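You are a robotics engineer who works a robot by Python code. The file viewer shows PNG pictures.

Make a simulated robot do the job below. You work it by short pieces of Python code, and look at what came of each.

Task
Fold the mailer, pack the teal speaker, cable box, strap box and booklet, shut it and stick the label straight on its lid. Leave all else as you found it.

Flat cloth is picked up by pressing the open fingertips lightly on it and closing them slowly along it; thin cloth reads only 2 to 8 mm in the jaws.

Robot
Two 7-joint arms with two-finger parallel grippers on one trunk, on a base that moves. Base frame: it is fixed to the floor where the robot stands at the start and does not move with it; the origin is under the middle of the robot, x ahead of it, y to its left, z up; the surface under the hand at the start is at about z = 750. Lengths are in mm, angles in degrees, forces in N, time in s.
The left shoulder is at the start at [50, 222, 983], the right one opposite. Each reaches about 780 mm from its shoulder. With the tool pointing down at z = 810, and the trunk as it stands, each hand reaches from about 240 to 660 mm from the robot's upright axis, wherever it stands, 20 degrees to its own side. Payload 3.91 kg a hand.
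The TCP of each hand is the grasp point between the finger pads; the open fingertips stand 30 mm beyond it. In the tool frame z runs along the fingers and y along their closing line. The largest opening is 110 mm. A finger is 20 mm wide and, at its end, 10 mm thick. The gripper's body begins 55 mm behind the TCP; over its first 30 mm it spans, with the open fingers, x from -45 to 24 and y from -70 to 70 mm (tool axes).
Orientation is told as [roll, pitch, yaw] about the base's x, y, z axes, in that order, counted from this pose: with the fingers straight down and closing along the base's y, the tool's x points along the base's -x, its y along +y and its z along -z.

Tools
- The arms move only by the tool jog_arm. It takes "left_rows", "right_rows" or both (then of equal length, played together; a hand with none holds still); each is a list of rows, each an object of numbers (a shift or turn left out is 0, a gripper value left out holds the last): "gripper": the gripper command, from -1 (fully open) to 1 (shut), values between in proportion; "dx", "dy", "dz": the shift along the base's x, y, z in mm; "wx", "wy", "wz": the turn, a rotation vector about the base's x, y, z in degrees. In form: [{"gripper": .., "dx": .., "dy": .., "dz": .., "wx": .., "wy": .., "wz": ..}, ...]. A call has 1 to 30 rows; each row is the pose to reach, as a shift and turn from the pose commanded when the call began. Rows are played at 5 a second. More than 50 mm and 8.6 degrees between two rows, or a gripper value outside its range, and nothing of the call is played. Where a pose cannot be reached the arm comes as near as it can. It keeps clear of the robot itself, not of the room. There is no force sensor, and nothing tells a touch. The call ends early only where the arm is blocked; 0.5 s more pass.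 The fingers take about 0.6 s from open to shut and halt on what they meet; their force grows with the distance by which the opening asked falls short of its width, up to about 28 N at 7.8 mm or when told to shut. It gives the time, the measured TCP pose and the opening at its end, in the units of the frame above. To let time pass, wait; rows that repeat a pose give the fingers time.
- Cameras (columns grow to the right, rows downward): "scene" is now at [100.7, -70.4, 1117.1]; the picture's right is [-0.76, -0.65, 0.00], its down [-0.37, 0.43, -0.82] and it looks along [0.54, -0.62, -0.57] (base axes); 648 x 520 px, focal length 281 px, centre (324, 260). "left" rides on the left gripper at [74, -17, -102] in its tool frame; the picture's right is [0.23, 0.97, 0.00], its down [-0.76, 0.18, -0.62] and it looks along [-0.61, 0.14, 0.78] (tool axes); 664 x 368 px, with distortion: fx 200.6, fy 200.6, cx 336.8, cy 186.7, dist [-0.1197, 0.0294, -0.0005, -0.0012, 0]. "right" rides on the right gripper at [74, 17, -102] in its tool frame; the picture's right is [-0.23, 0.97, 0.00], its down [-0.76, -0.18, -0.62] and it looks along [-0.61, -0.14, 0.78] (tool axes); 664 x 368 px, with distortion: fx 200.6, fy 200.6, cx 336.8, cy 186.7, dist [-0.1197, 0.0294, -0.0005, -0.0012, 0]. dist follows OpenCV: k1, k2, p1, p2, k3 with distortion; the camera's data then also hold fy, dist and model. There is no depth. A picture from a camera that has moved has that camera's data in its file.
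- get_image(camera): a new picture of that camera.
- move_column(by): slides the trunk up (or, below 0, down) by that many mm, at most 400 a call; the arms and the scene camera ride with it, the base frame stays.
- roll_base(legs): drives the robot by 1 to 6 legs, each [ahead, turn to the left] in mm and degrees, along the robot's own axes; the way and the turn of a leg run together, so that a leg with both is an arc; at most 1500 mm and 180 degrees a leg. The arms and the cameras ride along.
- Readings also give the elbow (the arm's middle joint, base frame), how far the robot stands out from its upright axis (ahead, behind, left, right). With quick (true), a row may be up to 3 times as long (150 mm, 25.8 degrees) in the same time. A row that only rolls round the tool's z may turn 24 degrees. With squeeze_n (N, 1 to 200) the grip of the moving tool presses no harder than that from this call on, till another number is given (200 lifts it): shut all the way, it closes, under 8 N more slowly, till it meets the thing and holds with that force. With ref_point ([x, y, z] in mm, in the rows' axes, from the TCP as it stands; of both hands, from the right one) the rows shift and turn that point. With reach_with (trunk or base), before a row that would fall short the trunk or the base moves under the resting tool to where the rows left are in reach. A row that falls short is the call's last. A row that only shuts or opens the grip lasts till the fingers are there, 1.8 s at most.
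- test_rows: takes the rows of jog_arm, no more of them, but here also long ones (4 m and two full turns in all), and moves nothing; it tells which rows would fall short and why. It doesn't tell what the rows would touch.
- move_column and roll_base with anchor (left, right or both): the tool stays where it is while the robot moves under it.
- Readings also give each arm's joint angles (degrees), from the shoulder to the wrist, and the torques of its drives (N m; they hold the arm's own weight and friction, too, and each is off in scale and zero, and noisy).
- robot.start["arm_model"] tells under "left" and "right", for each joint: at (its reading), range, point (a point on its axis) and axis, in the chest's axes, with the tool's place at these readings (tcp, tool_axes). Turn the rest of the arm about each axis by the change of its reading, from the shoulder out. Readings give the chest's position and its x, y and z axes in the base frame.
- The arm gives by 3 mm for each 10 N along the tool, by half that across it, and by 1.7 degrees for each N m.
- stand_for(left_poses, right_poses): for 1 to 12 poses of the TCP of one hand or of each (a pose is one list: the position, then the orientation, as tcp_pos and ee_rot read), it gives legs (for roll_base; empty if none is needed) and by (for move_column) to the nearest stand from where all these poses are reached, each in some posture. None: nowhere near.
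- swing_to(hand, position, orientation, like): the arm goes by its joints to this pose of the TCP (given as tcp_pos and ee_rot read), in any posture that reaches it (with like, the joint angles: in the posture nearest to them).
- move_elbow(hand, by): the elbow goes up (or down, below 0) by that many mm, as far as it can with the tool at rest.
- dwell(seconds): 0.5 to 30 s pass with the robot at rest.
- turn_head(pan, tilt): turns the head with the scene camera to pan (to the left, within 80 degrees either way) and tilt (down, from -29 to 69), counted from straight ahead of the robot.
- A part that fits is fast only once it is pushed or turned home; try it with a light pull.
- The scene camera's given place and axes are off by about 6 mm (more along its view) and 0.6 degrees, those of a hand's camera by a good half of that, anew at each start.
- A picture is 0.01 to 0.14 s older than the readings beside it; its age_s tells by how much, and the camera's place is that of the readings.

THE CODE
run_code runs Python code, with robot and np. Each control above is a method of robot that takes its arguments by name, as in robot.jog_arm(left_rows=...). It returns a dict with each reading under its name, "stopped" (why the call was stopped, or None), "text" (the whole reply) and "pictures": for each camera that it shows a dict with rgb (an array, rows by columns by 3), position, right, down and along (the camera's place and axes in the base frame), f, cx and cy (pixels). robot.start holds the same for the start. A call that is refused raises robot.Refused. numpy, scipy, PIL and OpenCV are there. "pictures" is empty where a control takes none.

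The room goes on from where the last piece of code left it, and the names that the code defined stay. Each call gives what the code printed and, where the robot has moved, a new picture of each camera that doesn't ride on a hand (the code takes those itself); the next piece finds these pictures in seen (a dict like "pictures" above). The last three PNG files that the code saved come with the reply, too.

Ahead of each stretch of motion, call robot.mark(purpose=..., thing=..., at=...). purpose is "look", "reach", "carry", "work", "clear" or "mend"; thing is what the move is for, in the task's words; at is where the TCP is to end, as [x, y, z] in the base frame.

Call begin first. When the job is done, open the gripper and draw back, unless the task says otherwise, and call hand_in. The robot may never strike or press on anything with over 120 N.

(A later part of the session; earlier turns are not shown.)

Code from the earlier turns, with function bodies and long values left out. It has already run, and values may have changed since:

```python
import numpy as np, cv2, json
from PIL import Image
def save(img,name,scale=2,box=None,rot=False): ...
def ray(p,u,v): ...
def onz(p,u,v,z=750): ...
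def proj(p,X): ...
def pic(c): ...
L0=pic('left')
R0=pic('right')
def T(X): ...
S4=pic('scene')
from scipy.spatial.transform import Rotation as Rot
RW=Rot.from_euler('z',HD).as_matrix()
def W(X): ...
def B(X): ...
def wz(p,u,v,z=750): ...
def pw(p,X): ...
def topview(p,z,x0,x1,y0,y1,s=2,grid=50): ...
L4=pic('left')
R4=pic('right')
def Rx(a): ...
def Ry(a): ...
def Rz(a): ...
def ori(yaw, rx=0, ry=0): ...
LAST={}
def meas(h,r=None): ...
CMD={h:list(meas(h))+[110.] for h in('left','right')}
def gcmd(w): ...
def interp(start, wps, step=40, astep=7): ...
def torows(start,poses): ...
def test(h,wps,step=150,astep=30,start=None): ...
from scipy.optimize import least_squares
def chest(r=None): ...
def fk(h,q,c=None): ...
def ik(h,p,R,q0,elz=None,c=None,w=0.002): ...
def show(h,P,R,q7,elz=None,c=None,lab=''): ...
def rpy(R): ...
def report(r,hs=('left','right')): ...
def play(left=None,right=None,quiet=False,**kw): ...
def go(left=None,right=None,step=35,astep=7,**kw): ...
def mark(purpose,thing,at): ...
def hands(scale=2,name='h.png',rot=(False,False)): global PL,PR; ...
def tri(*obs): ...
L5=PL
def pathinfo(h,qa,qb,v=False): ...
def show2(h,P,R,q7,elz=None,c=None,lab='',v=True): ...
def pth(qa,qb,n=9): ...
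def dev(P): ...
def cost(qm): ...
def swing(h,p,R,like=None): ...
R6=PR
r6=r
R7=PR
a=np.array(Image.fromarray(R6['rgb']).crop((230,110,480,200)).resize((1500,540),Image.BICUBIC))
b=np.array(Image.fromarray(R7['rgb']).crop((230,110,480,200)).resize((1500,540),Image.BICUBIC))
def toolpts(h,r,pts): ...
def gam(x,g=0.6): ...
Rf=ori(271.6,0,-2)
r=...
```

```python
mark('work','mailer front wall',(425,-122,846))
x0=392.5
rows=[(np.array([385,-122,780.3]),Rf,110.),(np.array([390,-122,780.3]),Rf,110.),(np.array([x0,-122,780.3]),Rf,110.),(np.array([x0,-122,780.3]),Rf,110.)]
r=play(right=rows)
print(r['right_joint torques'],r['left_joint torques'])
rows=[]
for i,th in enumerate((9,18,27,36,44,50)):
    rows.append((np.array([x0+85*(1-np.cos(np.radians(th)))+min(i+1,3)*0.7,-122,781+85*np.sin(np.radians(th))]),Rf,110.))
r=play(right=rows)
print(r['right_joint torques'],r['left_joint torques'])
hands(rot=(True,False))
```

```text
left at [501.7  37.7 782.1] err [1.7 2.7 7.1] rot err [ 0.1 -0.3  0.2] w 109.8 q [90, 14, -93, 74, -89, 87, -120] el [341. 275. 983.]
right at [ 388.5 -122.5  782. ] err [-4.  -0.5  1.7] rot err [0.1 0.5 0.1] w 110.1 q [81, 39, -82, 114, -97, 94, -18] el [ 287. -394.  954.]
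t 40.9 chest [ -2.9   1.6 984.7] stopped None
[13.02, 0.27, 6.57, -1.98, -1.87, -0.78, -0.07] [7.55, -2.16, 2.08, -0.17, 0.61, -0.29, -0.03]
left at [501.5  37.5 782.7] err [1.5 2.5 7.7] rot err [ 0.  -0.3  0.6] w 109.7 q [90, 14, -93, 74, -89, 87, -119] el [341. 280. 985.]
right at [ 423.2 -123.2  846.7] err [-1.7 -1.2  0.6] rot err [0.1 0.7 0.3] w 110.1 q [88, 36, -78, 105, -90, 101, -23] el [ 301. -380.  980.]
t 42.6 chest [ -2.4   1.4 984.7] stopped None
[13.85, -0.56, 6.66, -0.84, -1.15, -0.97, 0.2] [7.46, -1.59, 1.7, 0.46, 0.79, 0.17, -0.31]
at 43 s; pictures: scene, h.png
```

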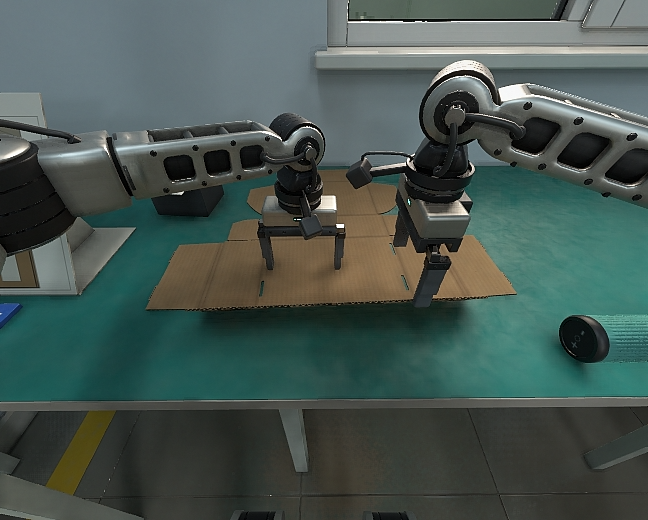

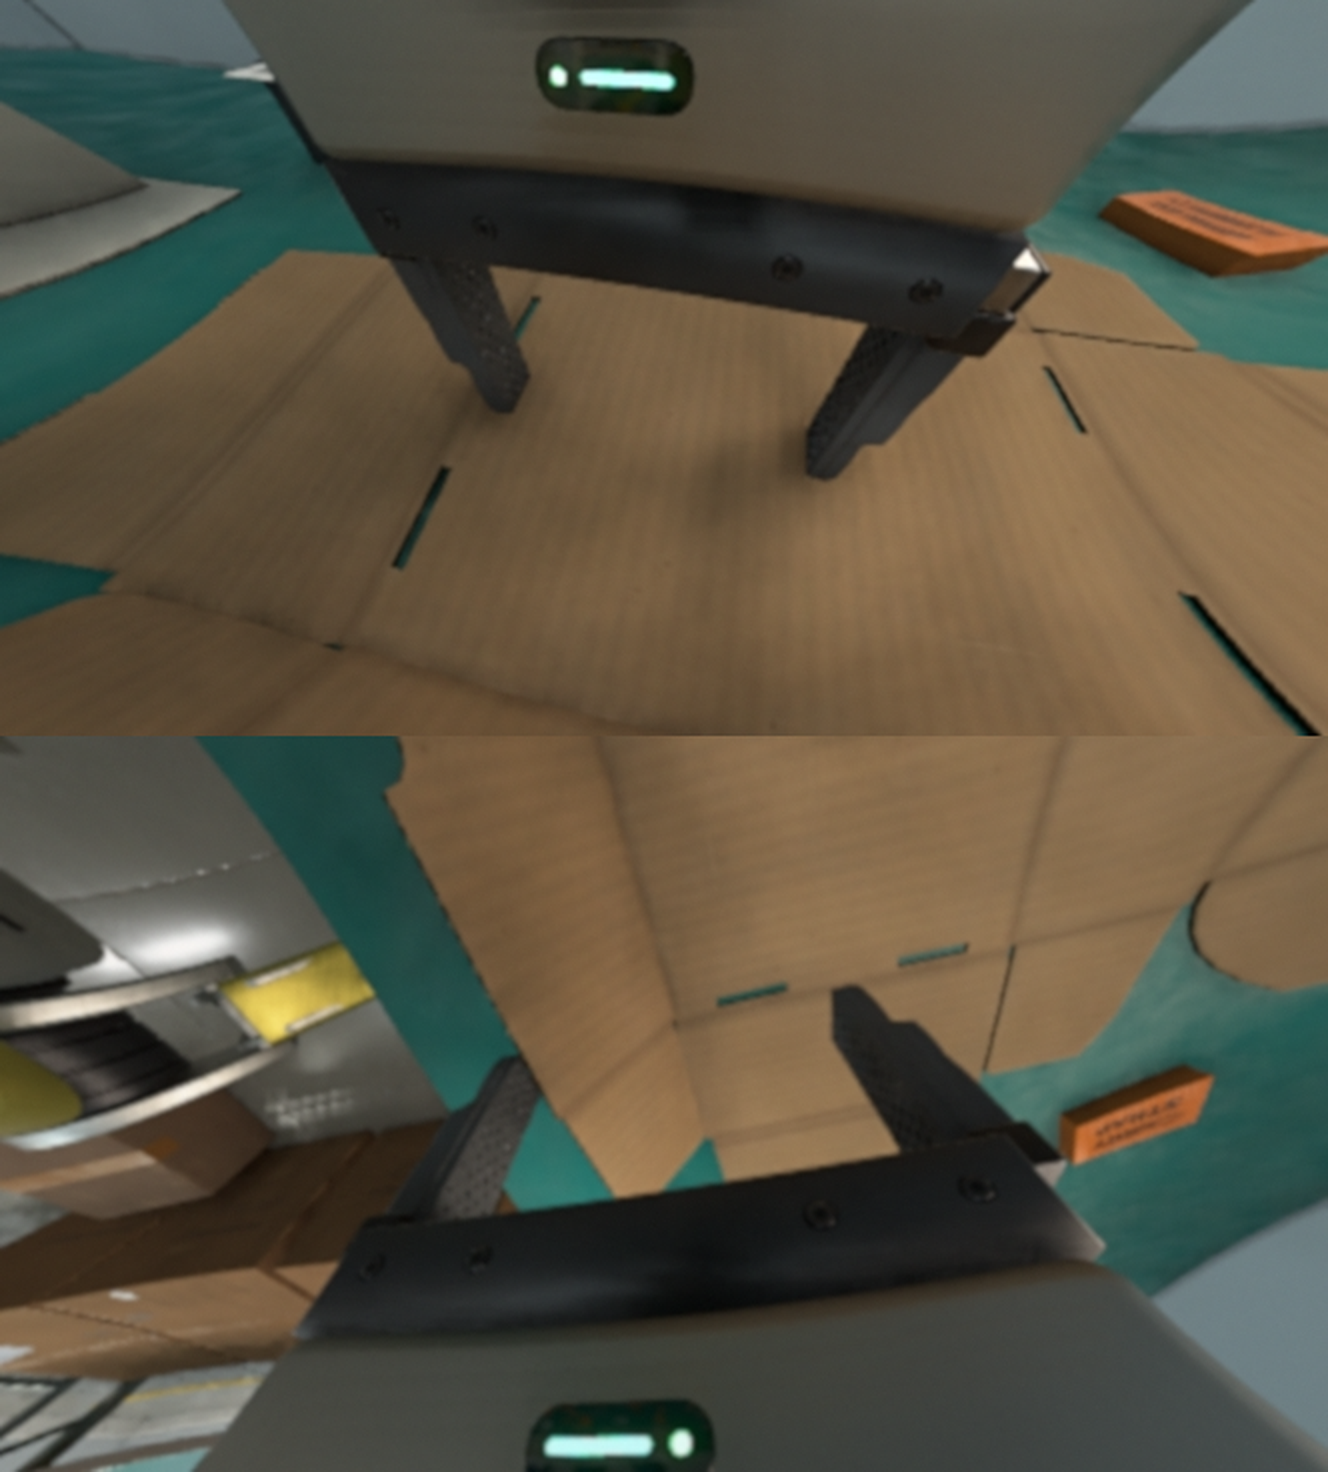

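```python
mark('work','mailer front wall',(462,-122,842))
rows=[]
for xp,z,w in [(380,851,102),(391,852,90),(403,848,76),(416,844,62),(428,842,54),(438,842,54),(438,842,54)]:
    rows.append((np.array([xp+w/2-1,-122,z]),Rf,float(w)))
r=play(right=rows)
print(r['right_joint torques'],r['left_joint torques'])
PRa=pic('right');PSa=pic('scene')
mark('clear','mailer front wall',(440,-135,890))
r=go(right=[((452,-122,850),None,70,2),((440,-135,890),None,80,3)])
hands(rot=(True,False))
save(PRa['rgb'],'a.png',2)
```

```text
left at [501.5  37.5 782.7] err [1.5 2.5 7.7] rot err [ 0.  -0.3  0.6] w 109.7 q [90, 14, -93, 74, -89, 87, -119] el [342. 273. 986.]
right at [ 462.2 -121.2  843.1] err [-1.8  0.8  1.1] rot err [0.2 0.2 0.3] w 54.5 q [88, 33, -78, 96, -92, 100, -29] el [ 310. -365.  976.]
t 44.2 chest [ -2.4   1.7 984.7] stopped None
[12.94, 0.66, 5.49, -0.63, -0.99, -0.12, -0.03] [7.28, -1.93, 1.81, 0.39, 0.67, -0.03, -0.29]
left at [501.6  37.5 782.7] err [1.6 2.5 7.7] rot err [-0.1 -0.3  0.6] w 109.7 q [91, 14, -93, 74, -88, 87, -119] el [342. 273. 986.]
right at [ 440.3 -134.7  890. ] err [0.3 0.3 0. ] rot err [-0.3 -0.   0. ] w 79.9 q [96, 36, -80, 100, -84, 102, -27] el [ 297. -378. 1011.]
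t 45.6 chest [ -3.    2.  983.8] stopped None
at 46 s; pictures: scene, h.png, a.png
```

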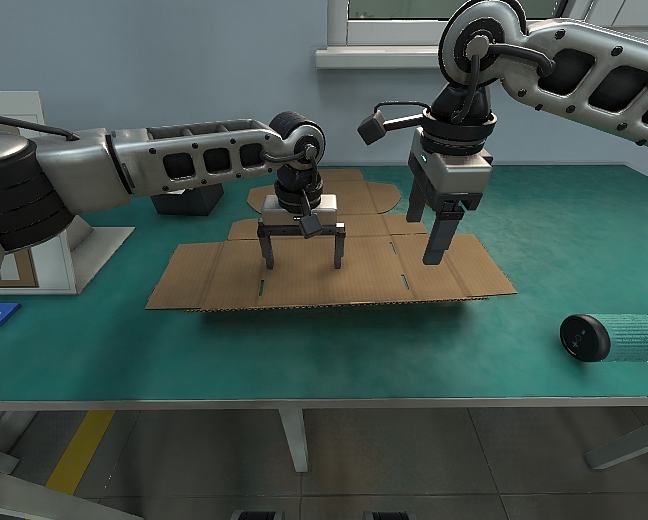

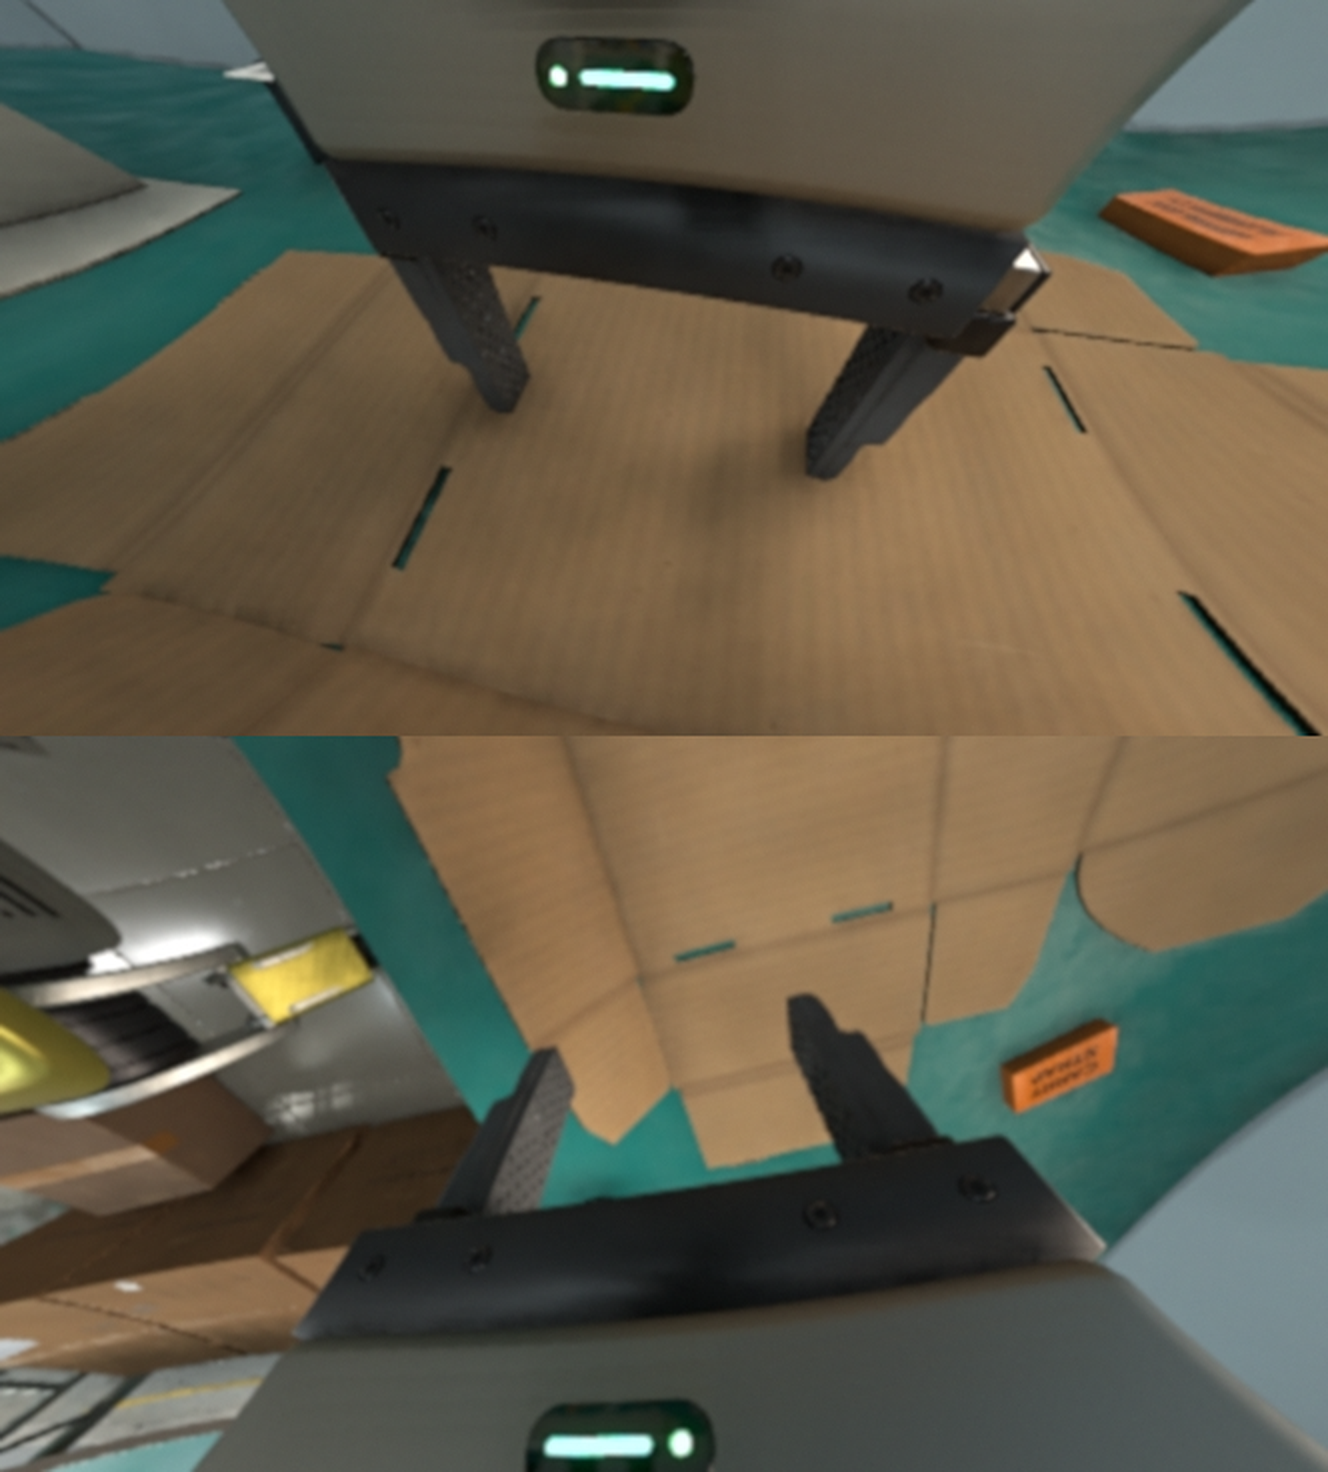

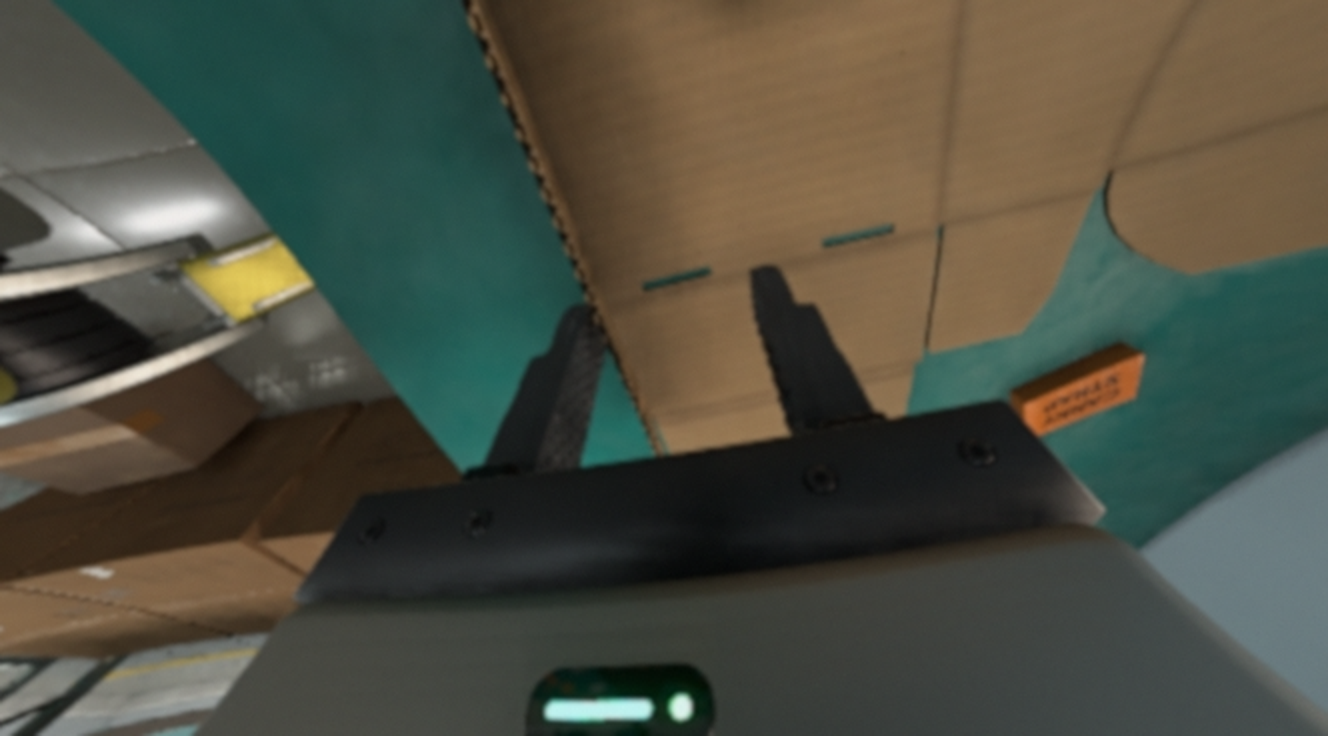

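```python
def rotax(p,a,deg):
    M=np.eye(4); R=Rot.from_rotvec(np.array(a,float)*np.radians(deg)).as_matrix(); M[:3,:3]=R; M[:3,3]=np.array(p,float)-R@np.array(p,float); return M
HX,HY=87.0,128.0
def blank(pose,A):
    g=lambda k:A.get(k,0.)
    M0=np.eye(4); M0[:3,:3]=Rz(pose[2]); M0[:3,3]=[pose[0],pose[1],pose[3] if len(pose)>3 else 752.7]
    out={}
    def add(n,M,pts): P=np.array([[u,v,0,1] for u,v in pts])@M.T; out[n]=P[:,:3]; out['M'+n]=M
    add('floor',M0,[(-HX,-HY),(-HX,HY),(HX,HY),(HX,-HY)])
    MF=M0@rotax((-HX,0,0),(0,1,0),g('F')); add('F',MF,[(-HX,-126),(-HX,126),(-HX-85,126),(-HX-85,11),(-HX-75,5),(-HX-75,-5),(-HX-85,-11),(-HX-85,-126)])
    MB=M0@rotax((HX,0,0),(0,-1,0),g('B')); add('B',MB,[(HX,-126),(HX,126),(HX+83,126),(HX+83,-126)])
    ML=MB@rotax((HX+83,0,0),(0,-1,0),g('L')); x0=HX+83; add('L',ML,[(x0,-117.5),(x0,117.5),(x0+170,117.5),(x0+170,-117.5)])
    MT=ML@rotax((x0+170,0,0),(0,-1,0),g('T')); x1=x0+170; add('T',MT,[(x1,-113),(x1,113),(x1+60,113),(x1+72,108),(x1+77,96),(x1+77,-96),(x1+72,-108),(x1+60,-113)])
    for s,n in((1,'l'),(-1,'r')):
        add('EF'+n,MF@rotax((0,s*126,0),(s,0,0),g('EF'+n)),[(-HX-4,s*126),(-HX-4,s*210),(-HX-66,s*210),(-HX-79,s*183),(-HX-82,s*126)])
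        add('EB'+n,MB@rotax((0,s*126,0),(s,0,0),g('EB'+n)),[(HX+3,s*126),(HX+3,s*210),(HX+64,s*210),(HX+76,s*183),(HX+80,s*126)])
        MS=M0@rotax((0,s*HY,0),(s,0,0),g('S'+n)); add('S'+n,MS,[(-HX-2,s*HY),(HX+1,s*HY),(HX+1,s*(HY+86)),(-HX-2,s*(HY+86))])
        MR=MS@rotax((0,s*(HY+86),0),(s,0,0),g('R'+n)); add('R'+n,MR,[(-85,s*(HY+86)),(85,s*(HY+86)),(85,s*(HY+92.5)),(-85,s*(HY+92.5))])
        y0=HY+92.5; MI=MR@rotax((0,s*y0,0),(s,0,0),g('I'+n))
        add('I'+n,MI,[(-85,s*y0),(85,s*y0),(82,s*(y0+82.5)),(63,s*(y0+82.5)),(62,s*(y0+85.5)),(32,s*(y0+85.5)),(31,s*(y0+82.5)),(-31,s*(y0+82.5)),(-32,s*(y0+85.5)),(-62,s*(y0+85.5)),(-63,s*(y0+82.5)),(-82,s*(y0+82.5))])
        add('W'+n,ML@rotax((0,s*117.5,0),(s,0,0),g('W'+n)),[(x0+2,s*117.5),(x0+8,s*138),(x0+25,s*160),(x0+48,s*179),(x0+73,s*192),(x0+139,s*192),(x0+162,s*117.5)])
        for k,(a,b) in enumerate(((-64.5,-29),(29,64.5))): add('slot%s%d'%(n,k),M0,[(a,s*119.5),(b,s*119.5),(b,s*124),(a,s*124)])
    return out
def overlay(p,pose,A,name,scale=2,box=None,only=None,rot=False,g=1.0):
    im=Image.fromarray(gam(p['rgb'],g)); box=box or (0,0,im.width,im.height); im=im.crop(box)
    im=np.array(im.resize((int(im.width*scale),int(im.height*scale)),Image.LANCZOS))
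    for n,P in blank(pose,A).items():
        if n[0]=='M' or (only and n not in only): continue
        Q=np.vstack([np.linspace(P[i],P[(i+1)%len(P)],12) for i in range(len(P))])
        d=np.array([B(x) for x in Q])-p['position']; ok=(d@p['along'])/np.linalg.norm(d,axis=1)>0.42
        uv=(pw(p,Q)+0.5-np.array(box[:2]))*scale
        for i in range(len(uv)-1):
            if ok[i] and ok[i+1]: cv2.line(im,tuple(np.round(uv[i]*16).astype(int)),tuple(np.round(uv[i+1]*16).astype(int)),(255,255,0),1,cv2.LINE_AA,4)
    if rot: im=np.ascontiguousarray(im[::-1,::-1])
    if name: Image.fromarray(im).save(name)
    return im
POSE=[503,-16.5,2.2]; A={'F':52}
S8=pic('scene'); R8=PR; L8=PL
overlay(S8,POSE,A,'a.png',3.5,(130,150,540,330)); overlay(PR,POSE,A,'b.png'); overlay(PRa,POSE,{'F':105},'c.png')
```

```text
at 46 s; pictures: a.png, b.png, c.png
```

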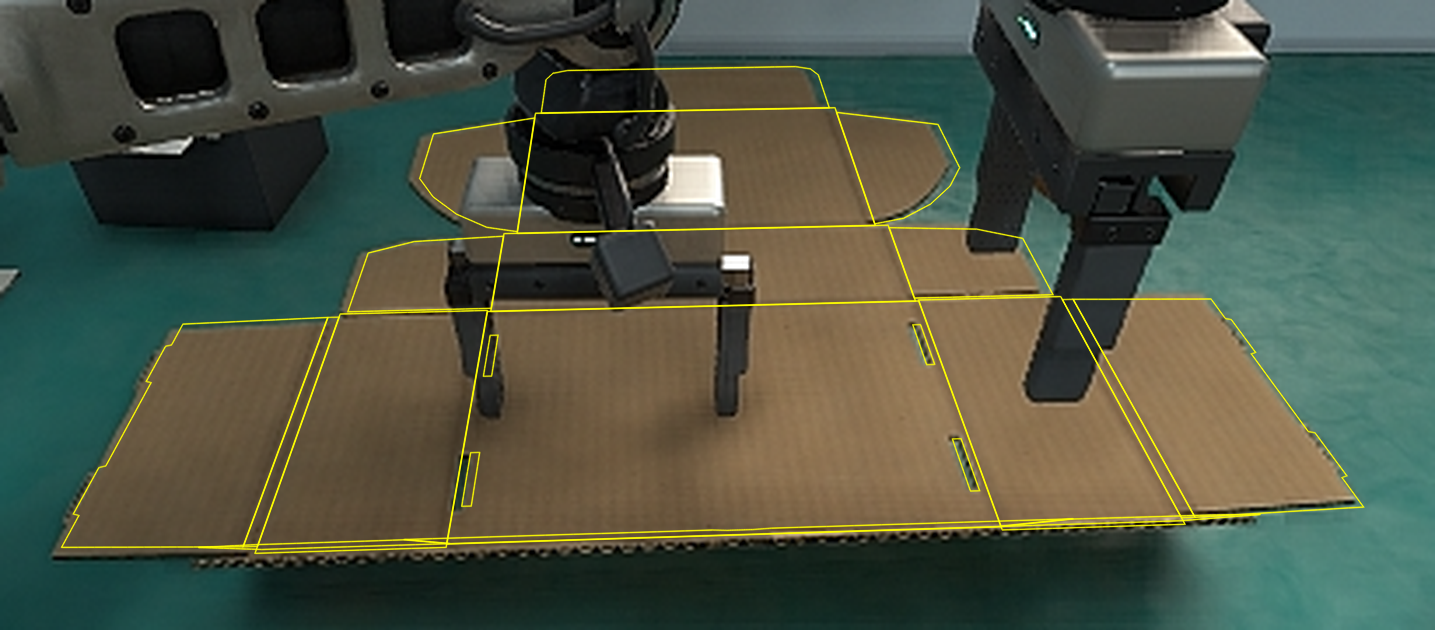

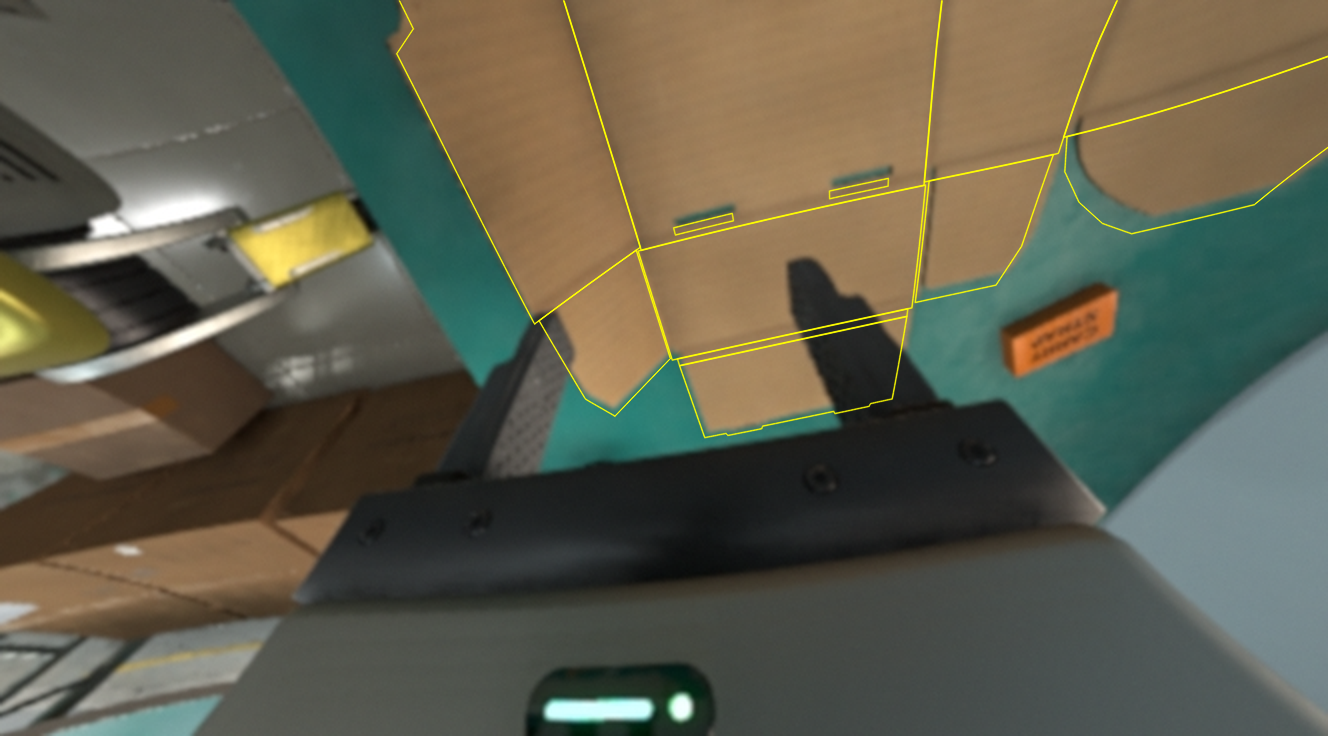

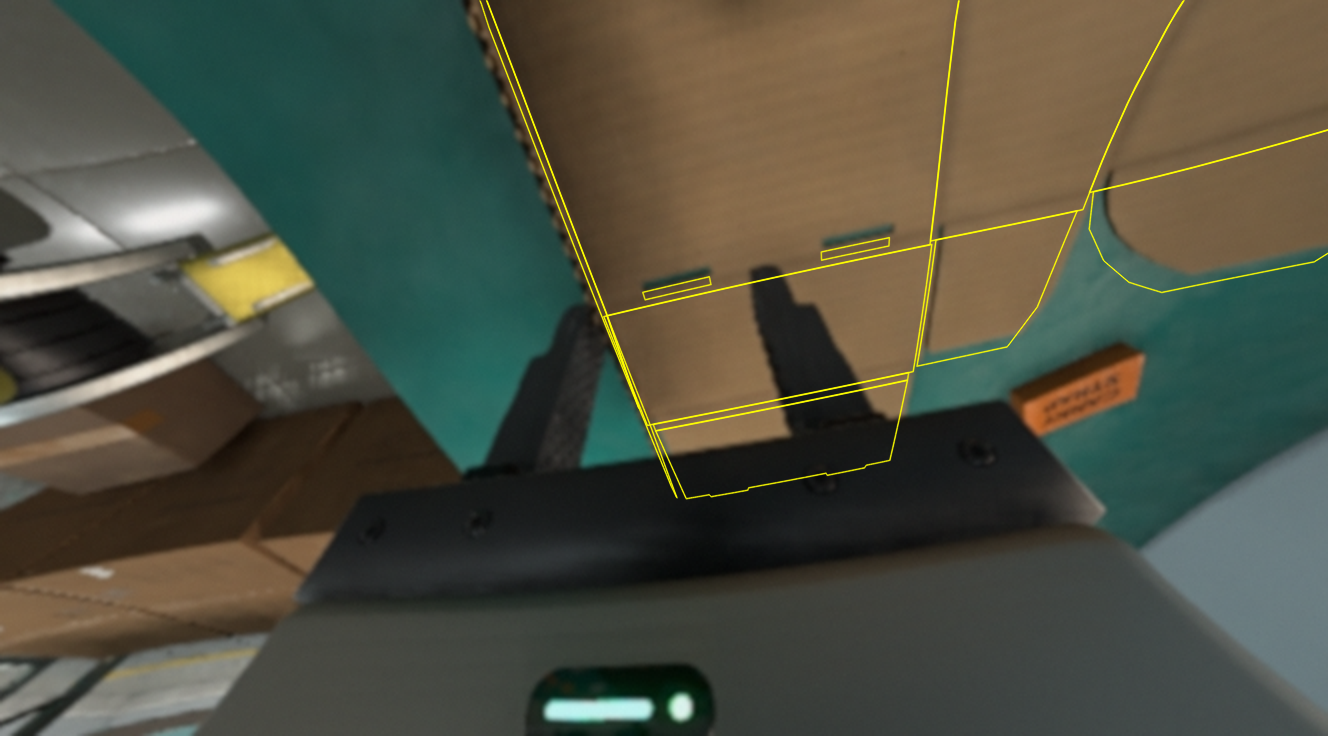

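```python
mark('work','mailer front wall',(487,-122,824))
w=44.
def padF(xp,zt): return (np.array([xp+w/2-1,-122,zt+30.8]),Rf,w)
rows=[(np.array([410,-128,884.]),Rf,60.),padF(358,842),padF(352,826),padF(354,814),padF(372,814),padF(395,815),padF(418,815)]
for th in (106,120,131,139,139): rows.append(padF(419-62*np.cos(np.radians(th)),752.7+62*np.sin(np.radians(th))))
r=play(right=rows)
print(r['right_joint torques'],r['left_joint torques'])
PRa=pic('right');PLa=pic('left')
rows=[padF(419-64*np.cos(np.radians(th)),752.7+64*np.sin(np.radians(th))) for th in (125,108,92)]+[padF(410,835),padF(412,858)]
mark('clear','mailer front wall',rows[-1][0])
r=play(right=rows)
hands(rot=(True,False))
POSE=[503.5,-14.5,2.4]
overlay(PRa,POSE,{'F':140},'a.png'); overlay(PR,POSE,{'F':80},'b.png')
```

```text
left at [501.4  37.4 782.7] err [1.4 2.4 7.7] rot err [ 0.  -0.3  0.5] w 109.6 q [91, 14, -93, 74, -89, 87, -119] el [342. 273. 986.]
right at [ 485.4 -121.7  825.6] err [-1.4  0.3  1.4] rot err [-0.3  0.3  0. ] w 45.0 q [90, 31, -84, 89, -91, 95, -34] el [ 314. -353.  988.]
t 48.4 chest [ -3.5   2.  983.6] stopped None
[12.79, 0.55, 5.12, -0.25, -0.82, -0.59, 0.01] [7.85, -1.8, 1.99, 0.81, 0.75, -0.07, -0.25]
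left at [501.4  37.4 782.7] err [1.4 2.4 7.7] rot err [ 0.  -0.3  0.5] w 109.6 q [91, 14, -93, 74, -89, 87, -119] el [342. 273. 986.]
right at [ 432.9 -122.7  888.3] err [-0.1 -0.7 -0.5] rot err [-0.2 -0.2 -0.1] w 43.9 q [96, 35, -80, 101, -84, 102, -24] el [ 301. -376. 1014.]
t 50.4 chest [ -3.    2.  983.8] stopped None
at 50 s; pictures: scene, h.png, a.png, b.png
```

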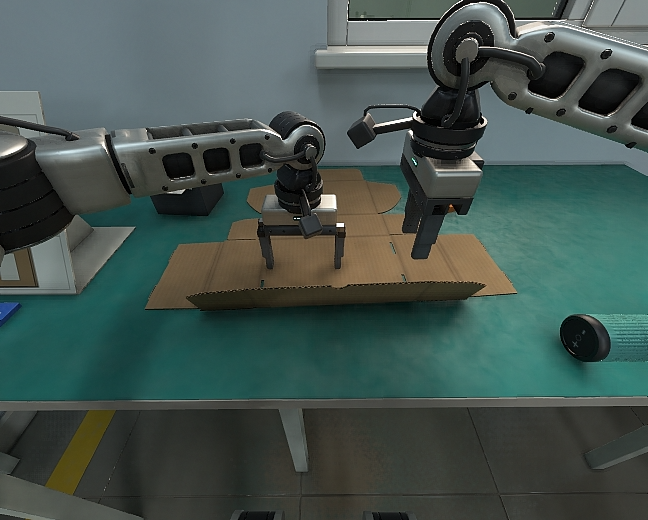

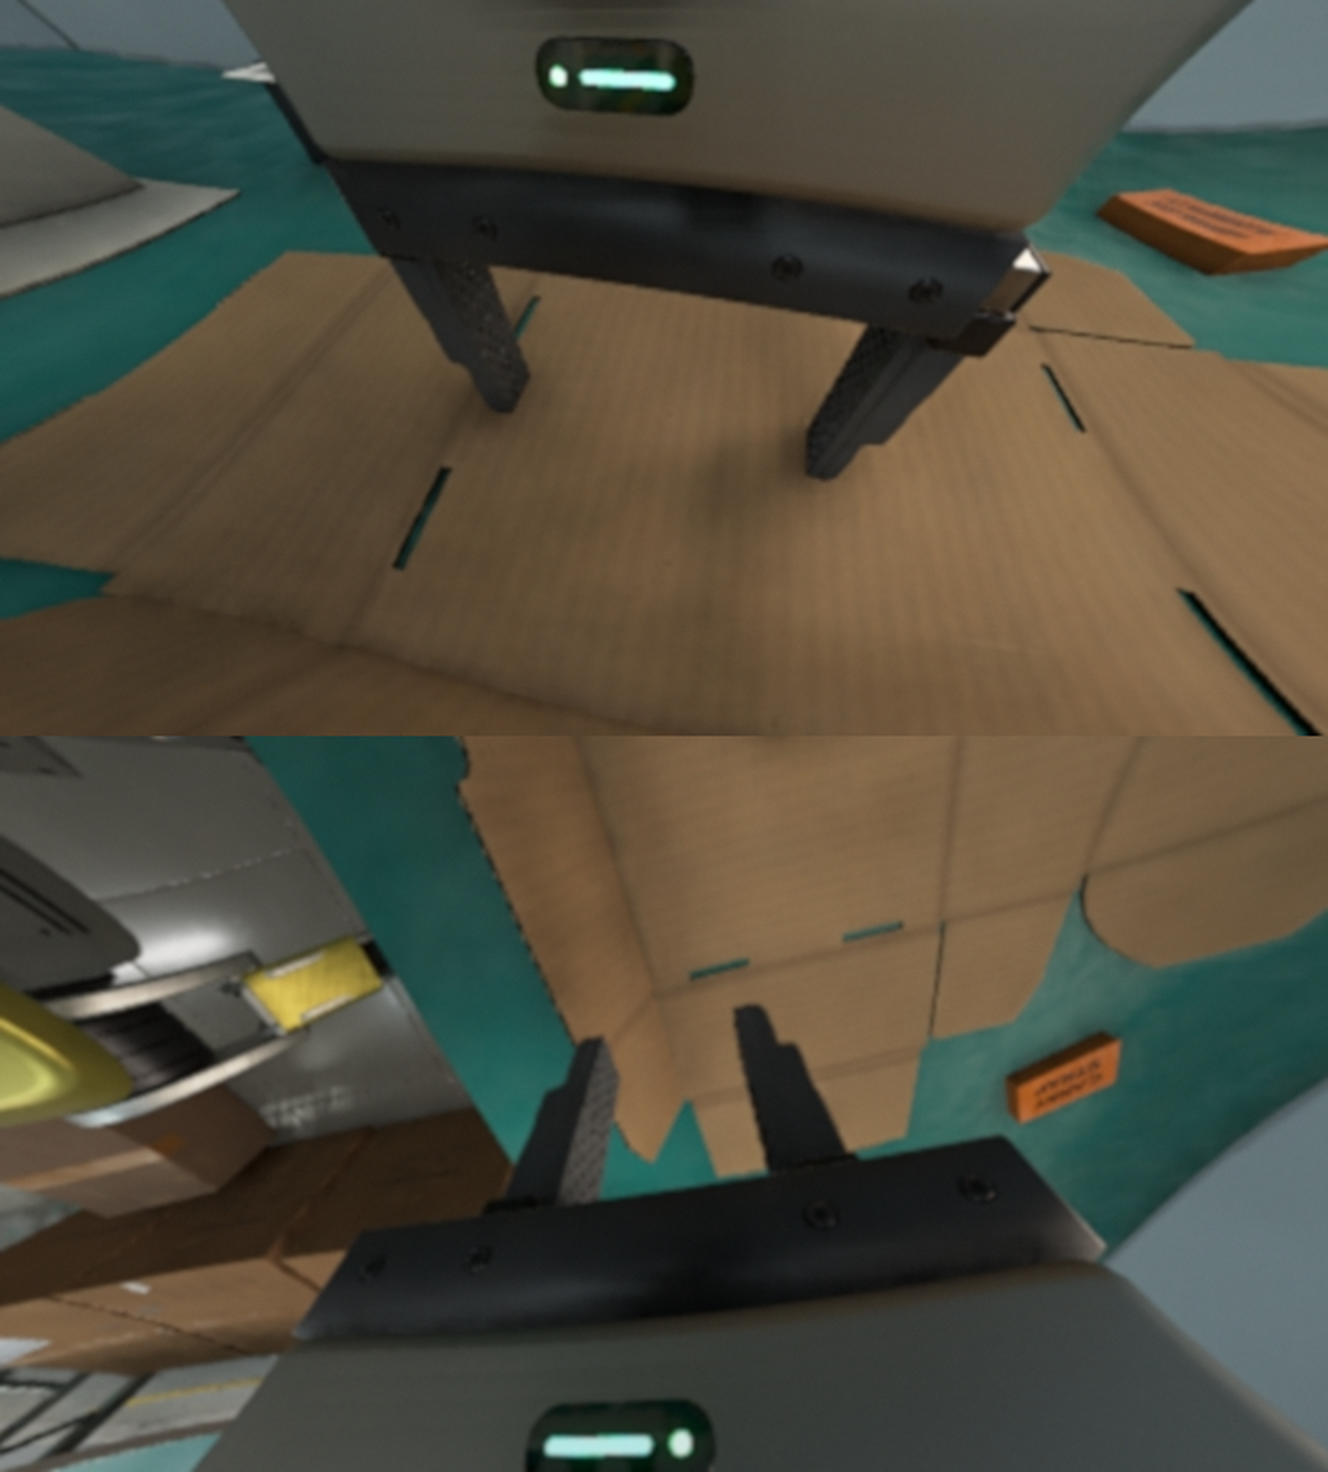

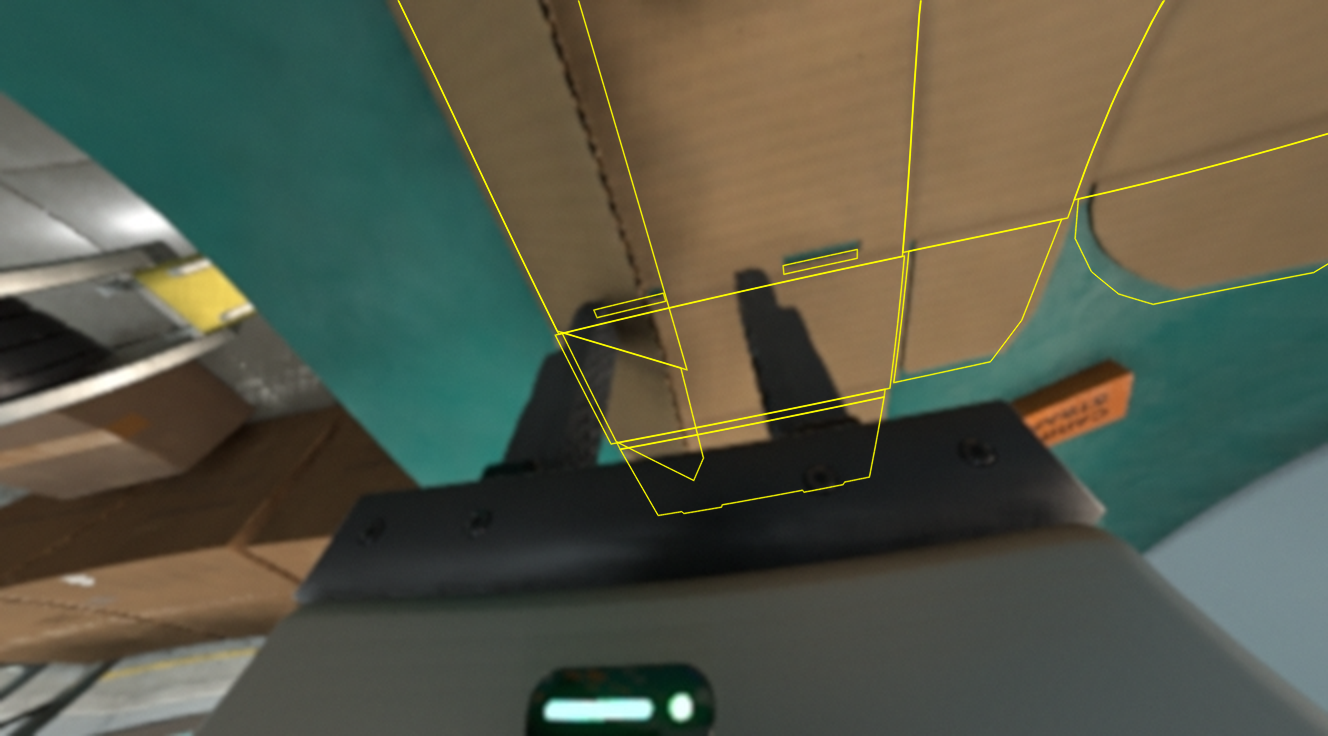

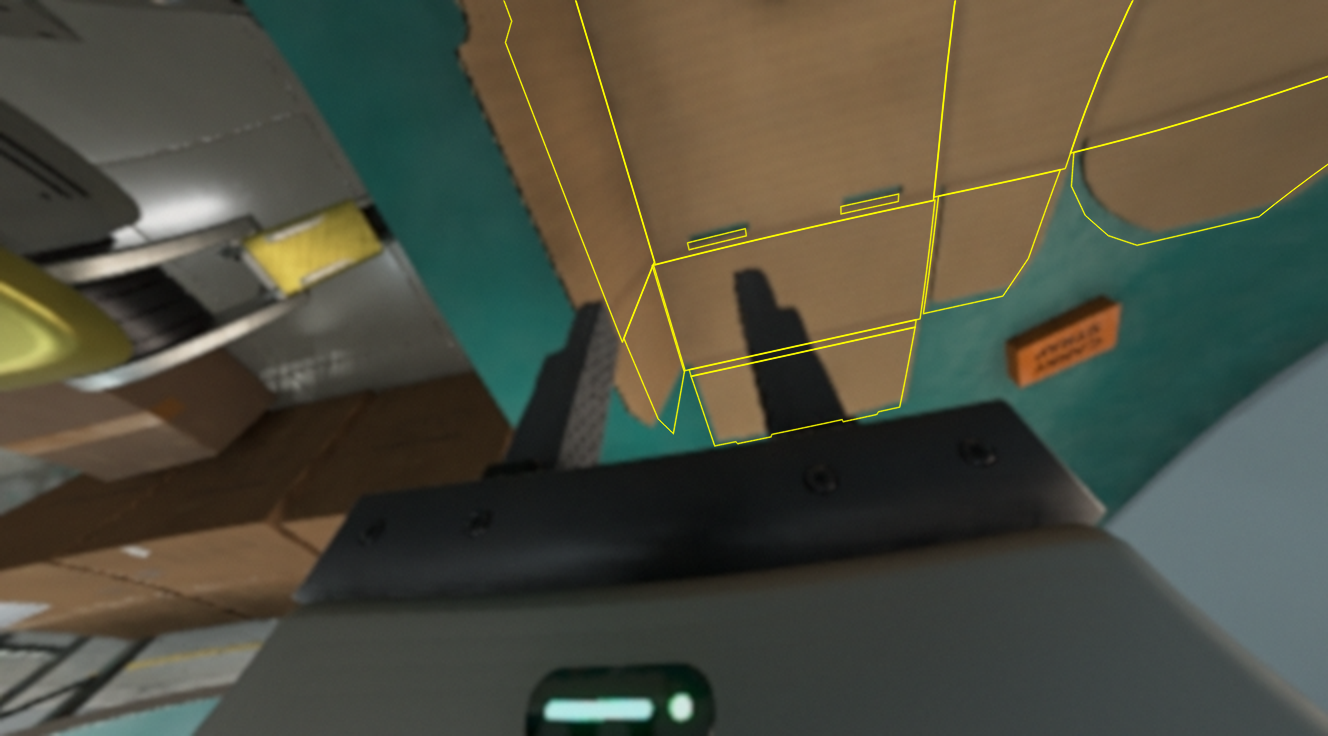

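```python
R9=PR; L9=PL
def crop(P,box,s=6): 
    im=np.array(Image.fromarray(gam(P['rgb'],0.55)).crop(box).resize(((box[2]-box[0])*s,(box[3]-box[1])*s),Image.BICUBIC))
    for u in range(box[0],box[2],10):
        cv2.line(im,((u-box[0])*s+s//2,0),((u-box[0])*s+s//2,6),(255,255,0),1)
    return im
box=(230,115,450,190)
Image.fromarray(np.vstack([crop(P,box) for P in (R6,R8,R9)])).save('a.png')
Image.fromarray(np.vstack([crop(P,box) for P in (L9,L5,L0)])).save('b.png')
```

```text
at 50 s; pictures: a.png, b.png
```

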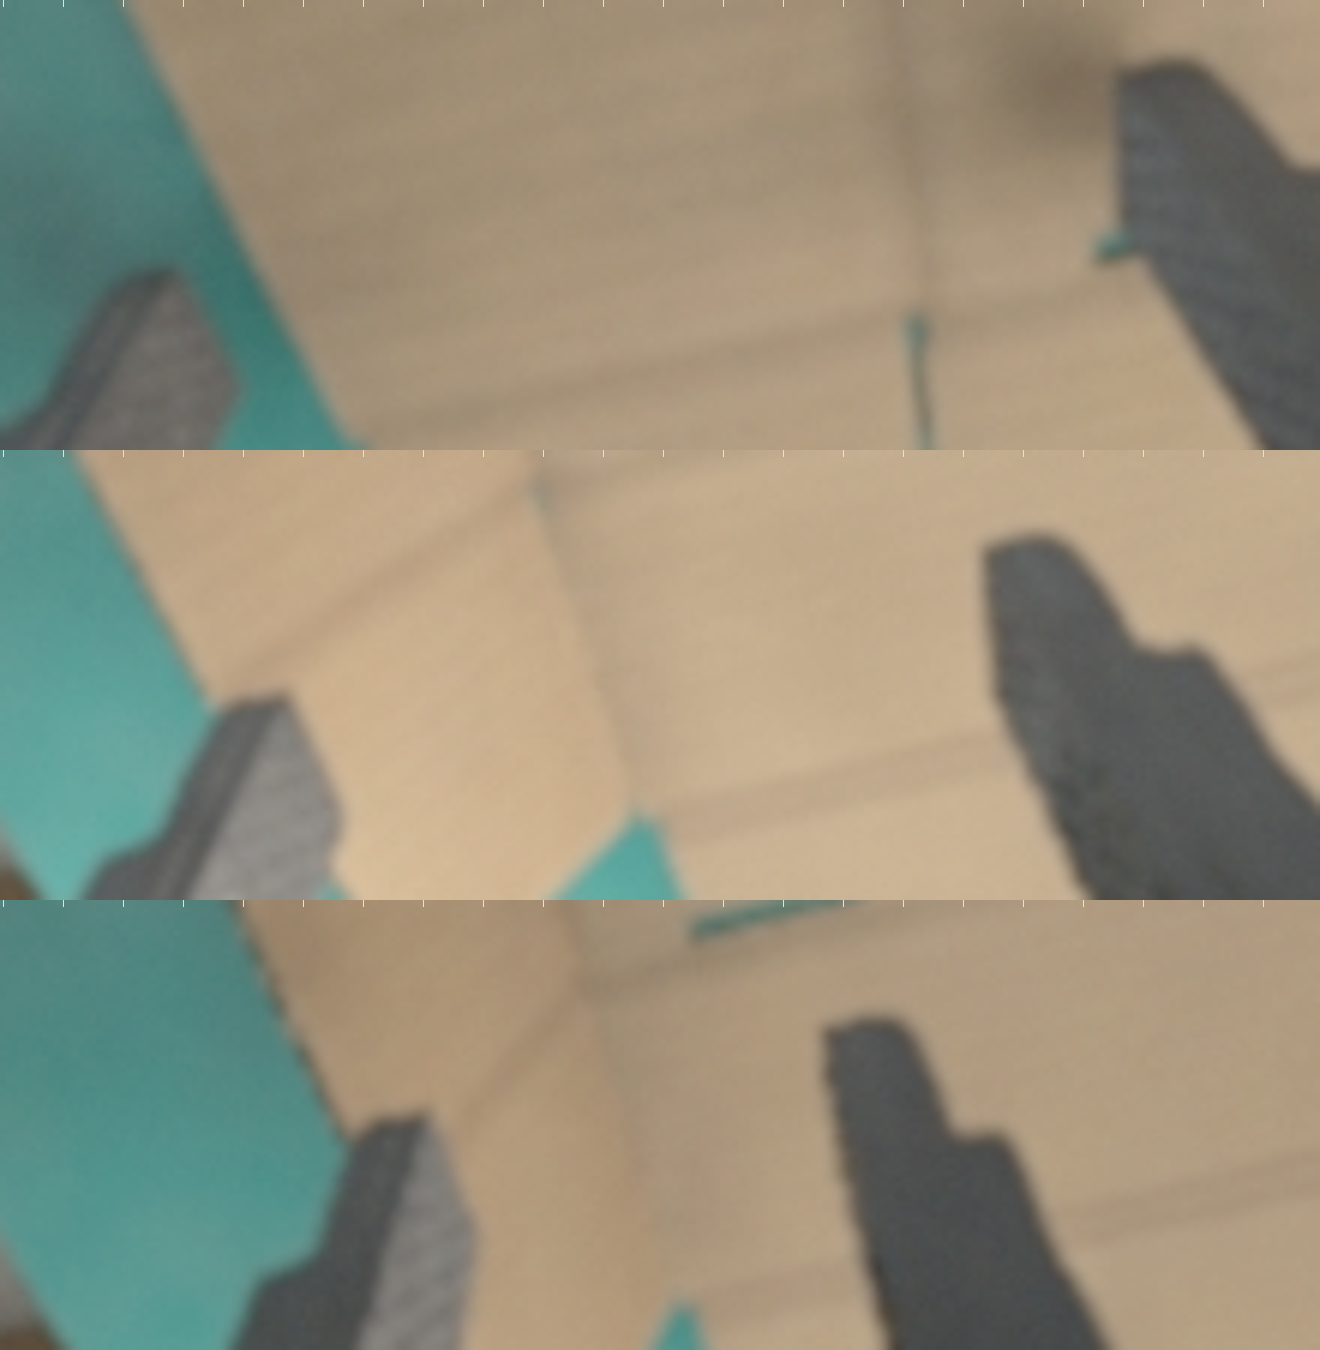

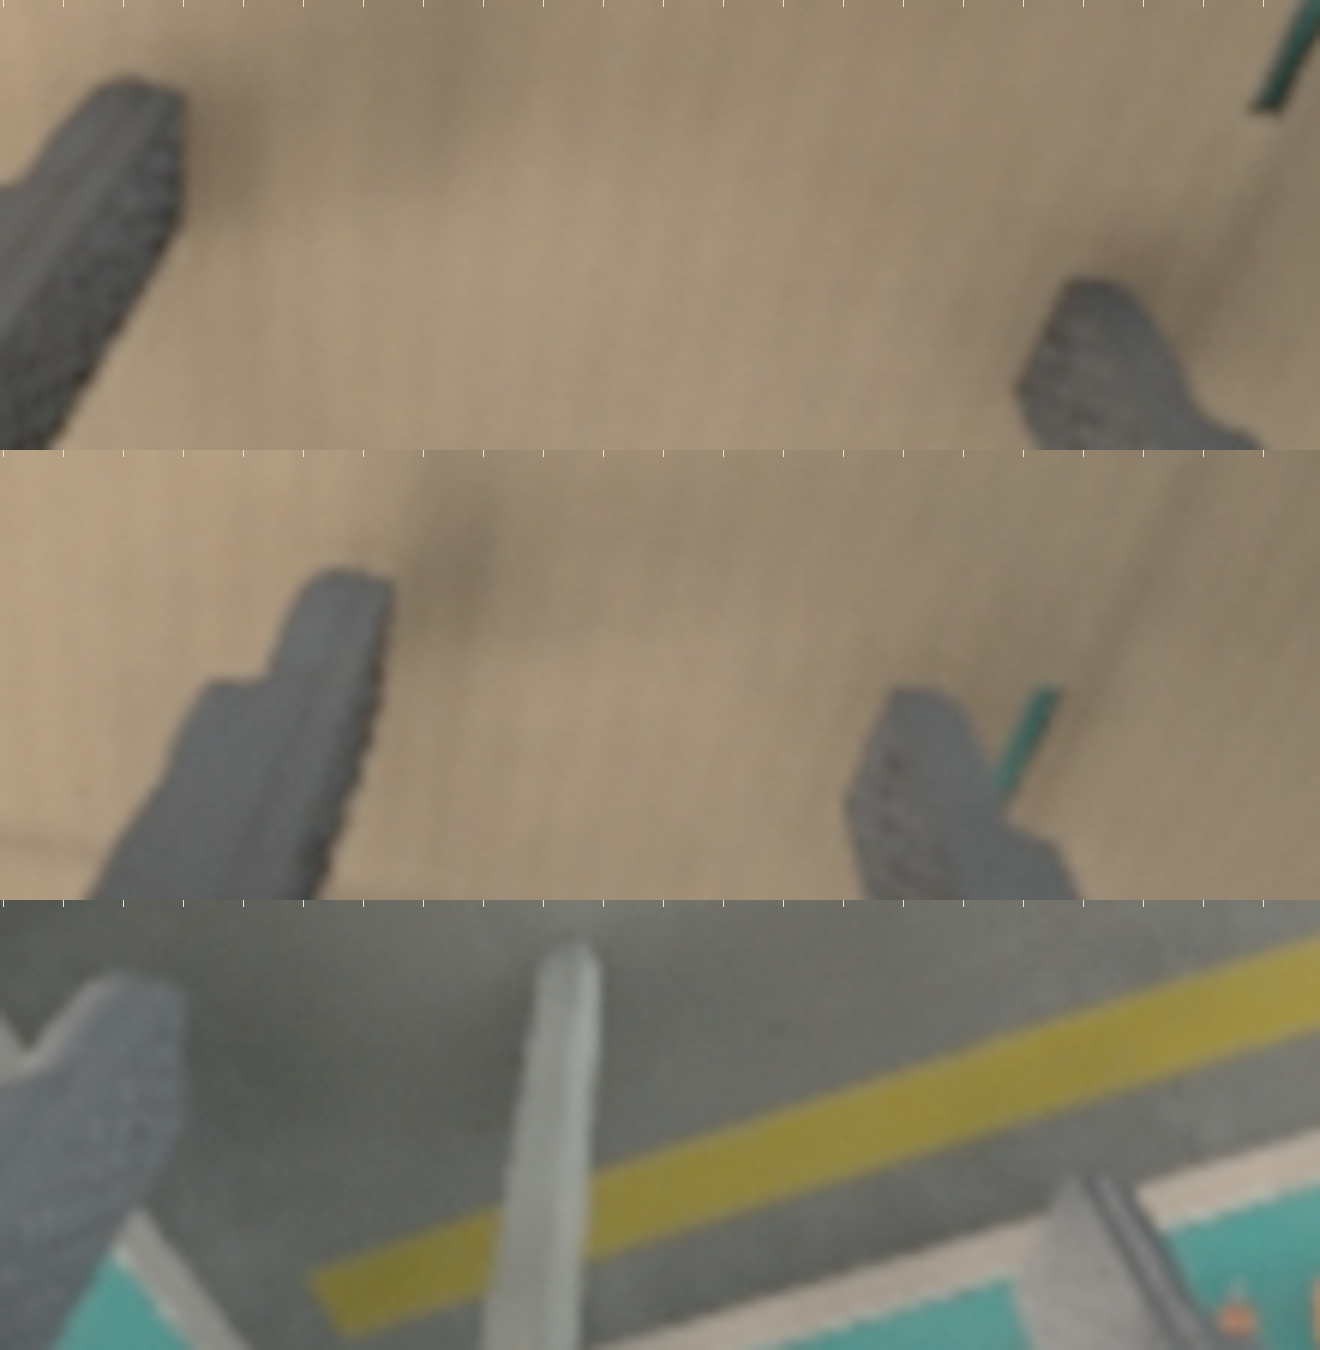

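```python
def toolcam(h,P,r):
    p,R=meas(h,r); 
    Q={k:P[k] for k in('f','fy','cx','cy','dist')}
    Q['position']=R.T@(W(P['position'])-p)
    for k in('right','down','along'): Q[k]=R.T@RW.T@P[k]
    return Q
TC={'right':toolcam('right',R9,LAST['r']),'left':toolcam('left',L9,LAST['r'])}
for h in TC: print(h,{k:np.round(TC[h][k],3) for k in('position','right','down','along')})
obs={'right':[(109.9,[(176,268),(241,388),(1117,72),(1121,232)]),(79.9,[(288,242),(344,368),(984,98),(997,250)]),(43.9,[(430,210),(476,335),(823,127),(842,278)])],
 'left':[(109.6,[(187,93),(185,220),(1067,278),(1015,388)]),(60,[(394,130),(378,265),(891,238),(845,353)])]}
for h in TC:
    def f(x):
        Q=dict(TC[h]); Q['position']=TC[h]['position']+x[:3]; e=[]
        for w,pts in obs[h]:
            X=[(x[4],-w/2-x[3],30),(-x[4],-w/2-x[3],30),(x[4],w/2+x[3],30),(-x[4],w/2+x[3],30)]
            e+=list((proj(Q,X)-(np.array(pts)/6-0.5+np.array(box[:2]))).ravel())
        return e
    s=least_squares(f,[0,0,0,0,10.]); print(h,s.x.round(2),np.abs(s.fun).max().round(2))
```

```text
right {'position': array([  72.373,   18.238, -100.454]), 'right': array([-0.227,  0.974,  0.001]), 'down': array([-0.762, -0.177, -0.623]), 'along': array([-0.606, -0.143,  0.782])}
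left {'position': array([  72.945,  -17.912, -100.583]), 'right': array([0.224, 0.975, 0.001]), 'down': array([-0.761,  0.176, -0.624]), 'along': array([-0.608,  0.139,  0.781])}
right [-3.6  -1.64  5.42  1.1   9.66] 1.69
left [ 1.87  2.2  -2.6   1.35  9.08] 0.9
at 50 s; pictures: none, as the robot has not moved
```

```python
OFF={'right':np.array([-3.3,-1.5,5.0]),'left':np.array([1.8,2.1,-2.5])}
OFFC={h:[OFF[h]@TC[h][k] for k in('right','down','along')] for h in TC}
def fix(P,h):
    if P.get('fixed') or h=='scene': return P
    P['position']=P['position']+sum(c*P[k] for c,k in zip(OFFC[h],('right','down','along'))); P['fixed']=True; return P
def pic(c): return fix(robot.get_image(camera=c)['pictures'][c],c)
for P in (R0,R4,R6,R7,R8,R9,PRa): fix(P,'right')
for P in (L0,L4,L5,L8,L9,PLa): fix(P,'left')
S9=pic('scene')
for nm,P in (('a.png',R9),('b.png',L9),('c.png',S9)):
    Image.fromarray(topview(P,752.9,400,700,-330,300,2.2,grid=25)).save(nm)
```

```text
at 50 s; pictures: a.png, b.png, c.png
```

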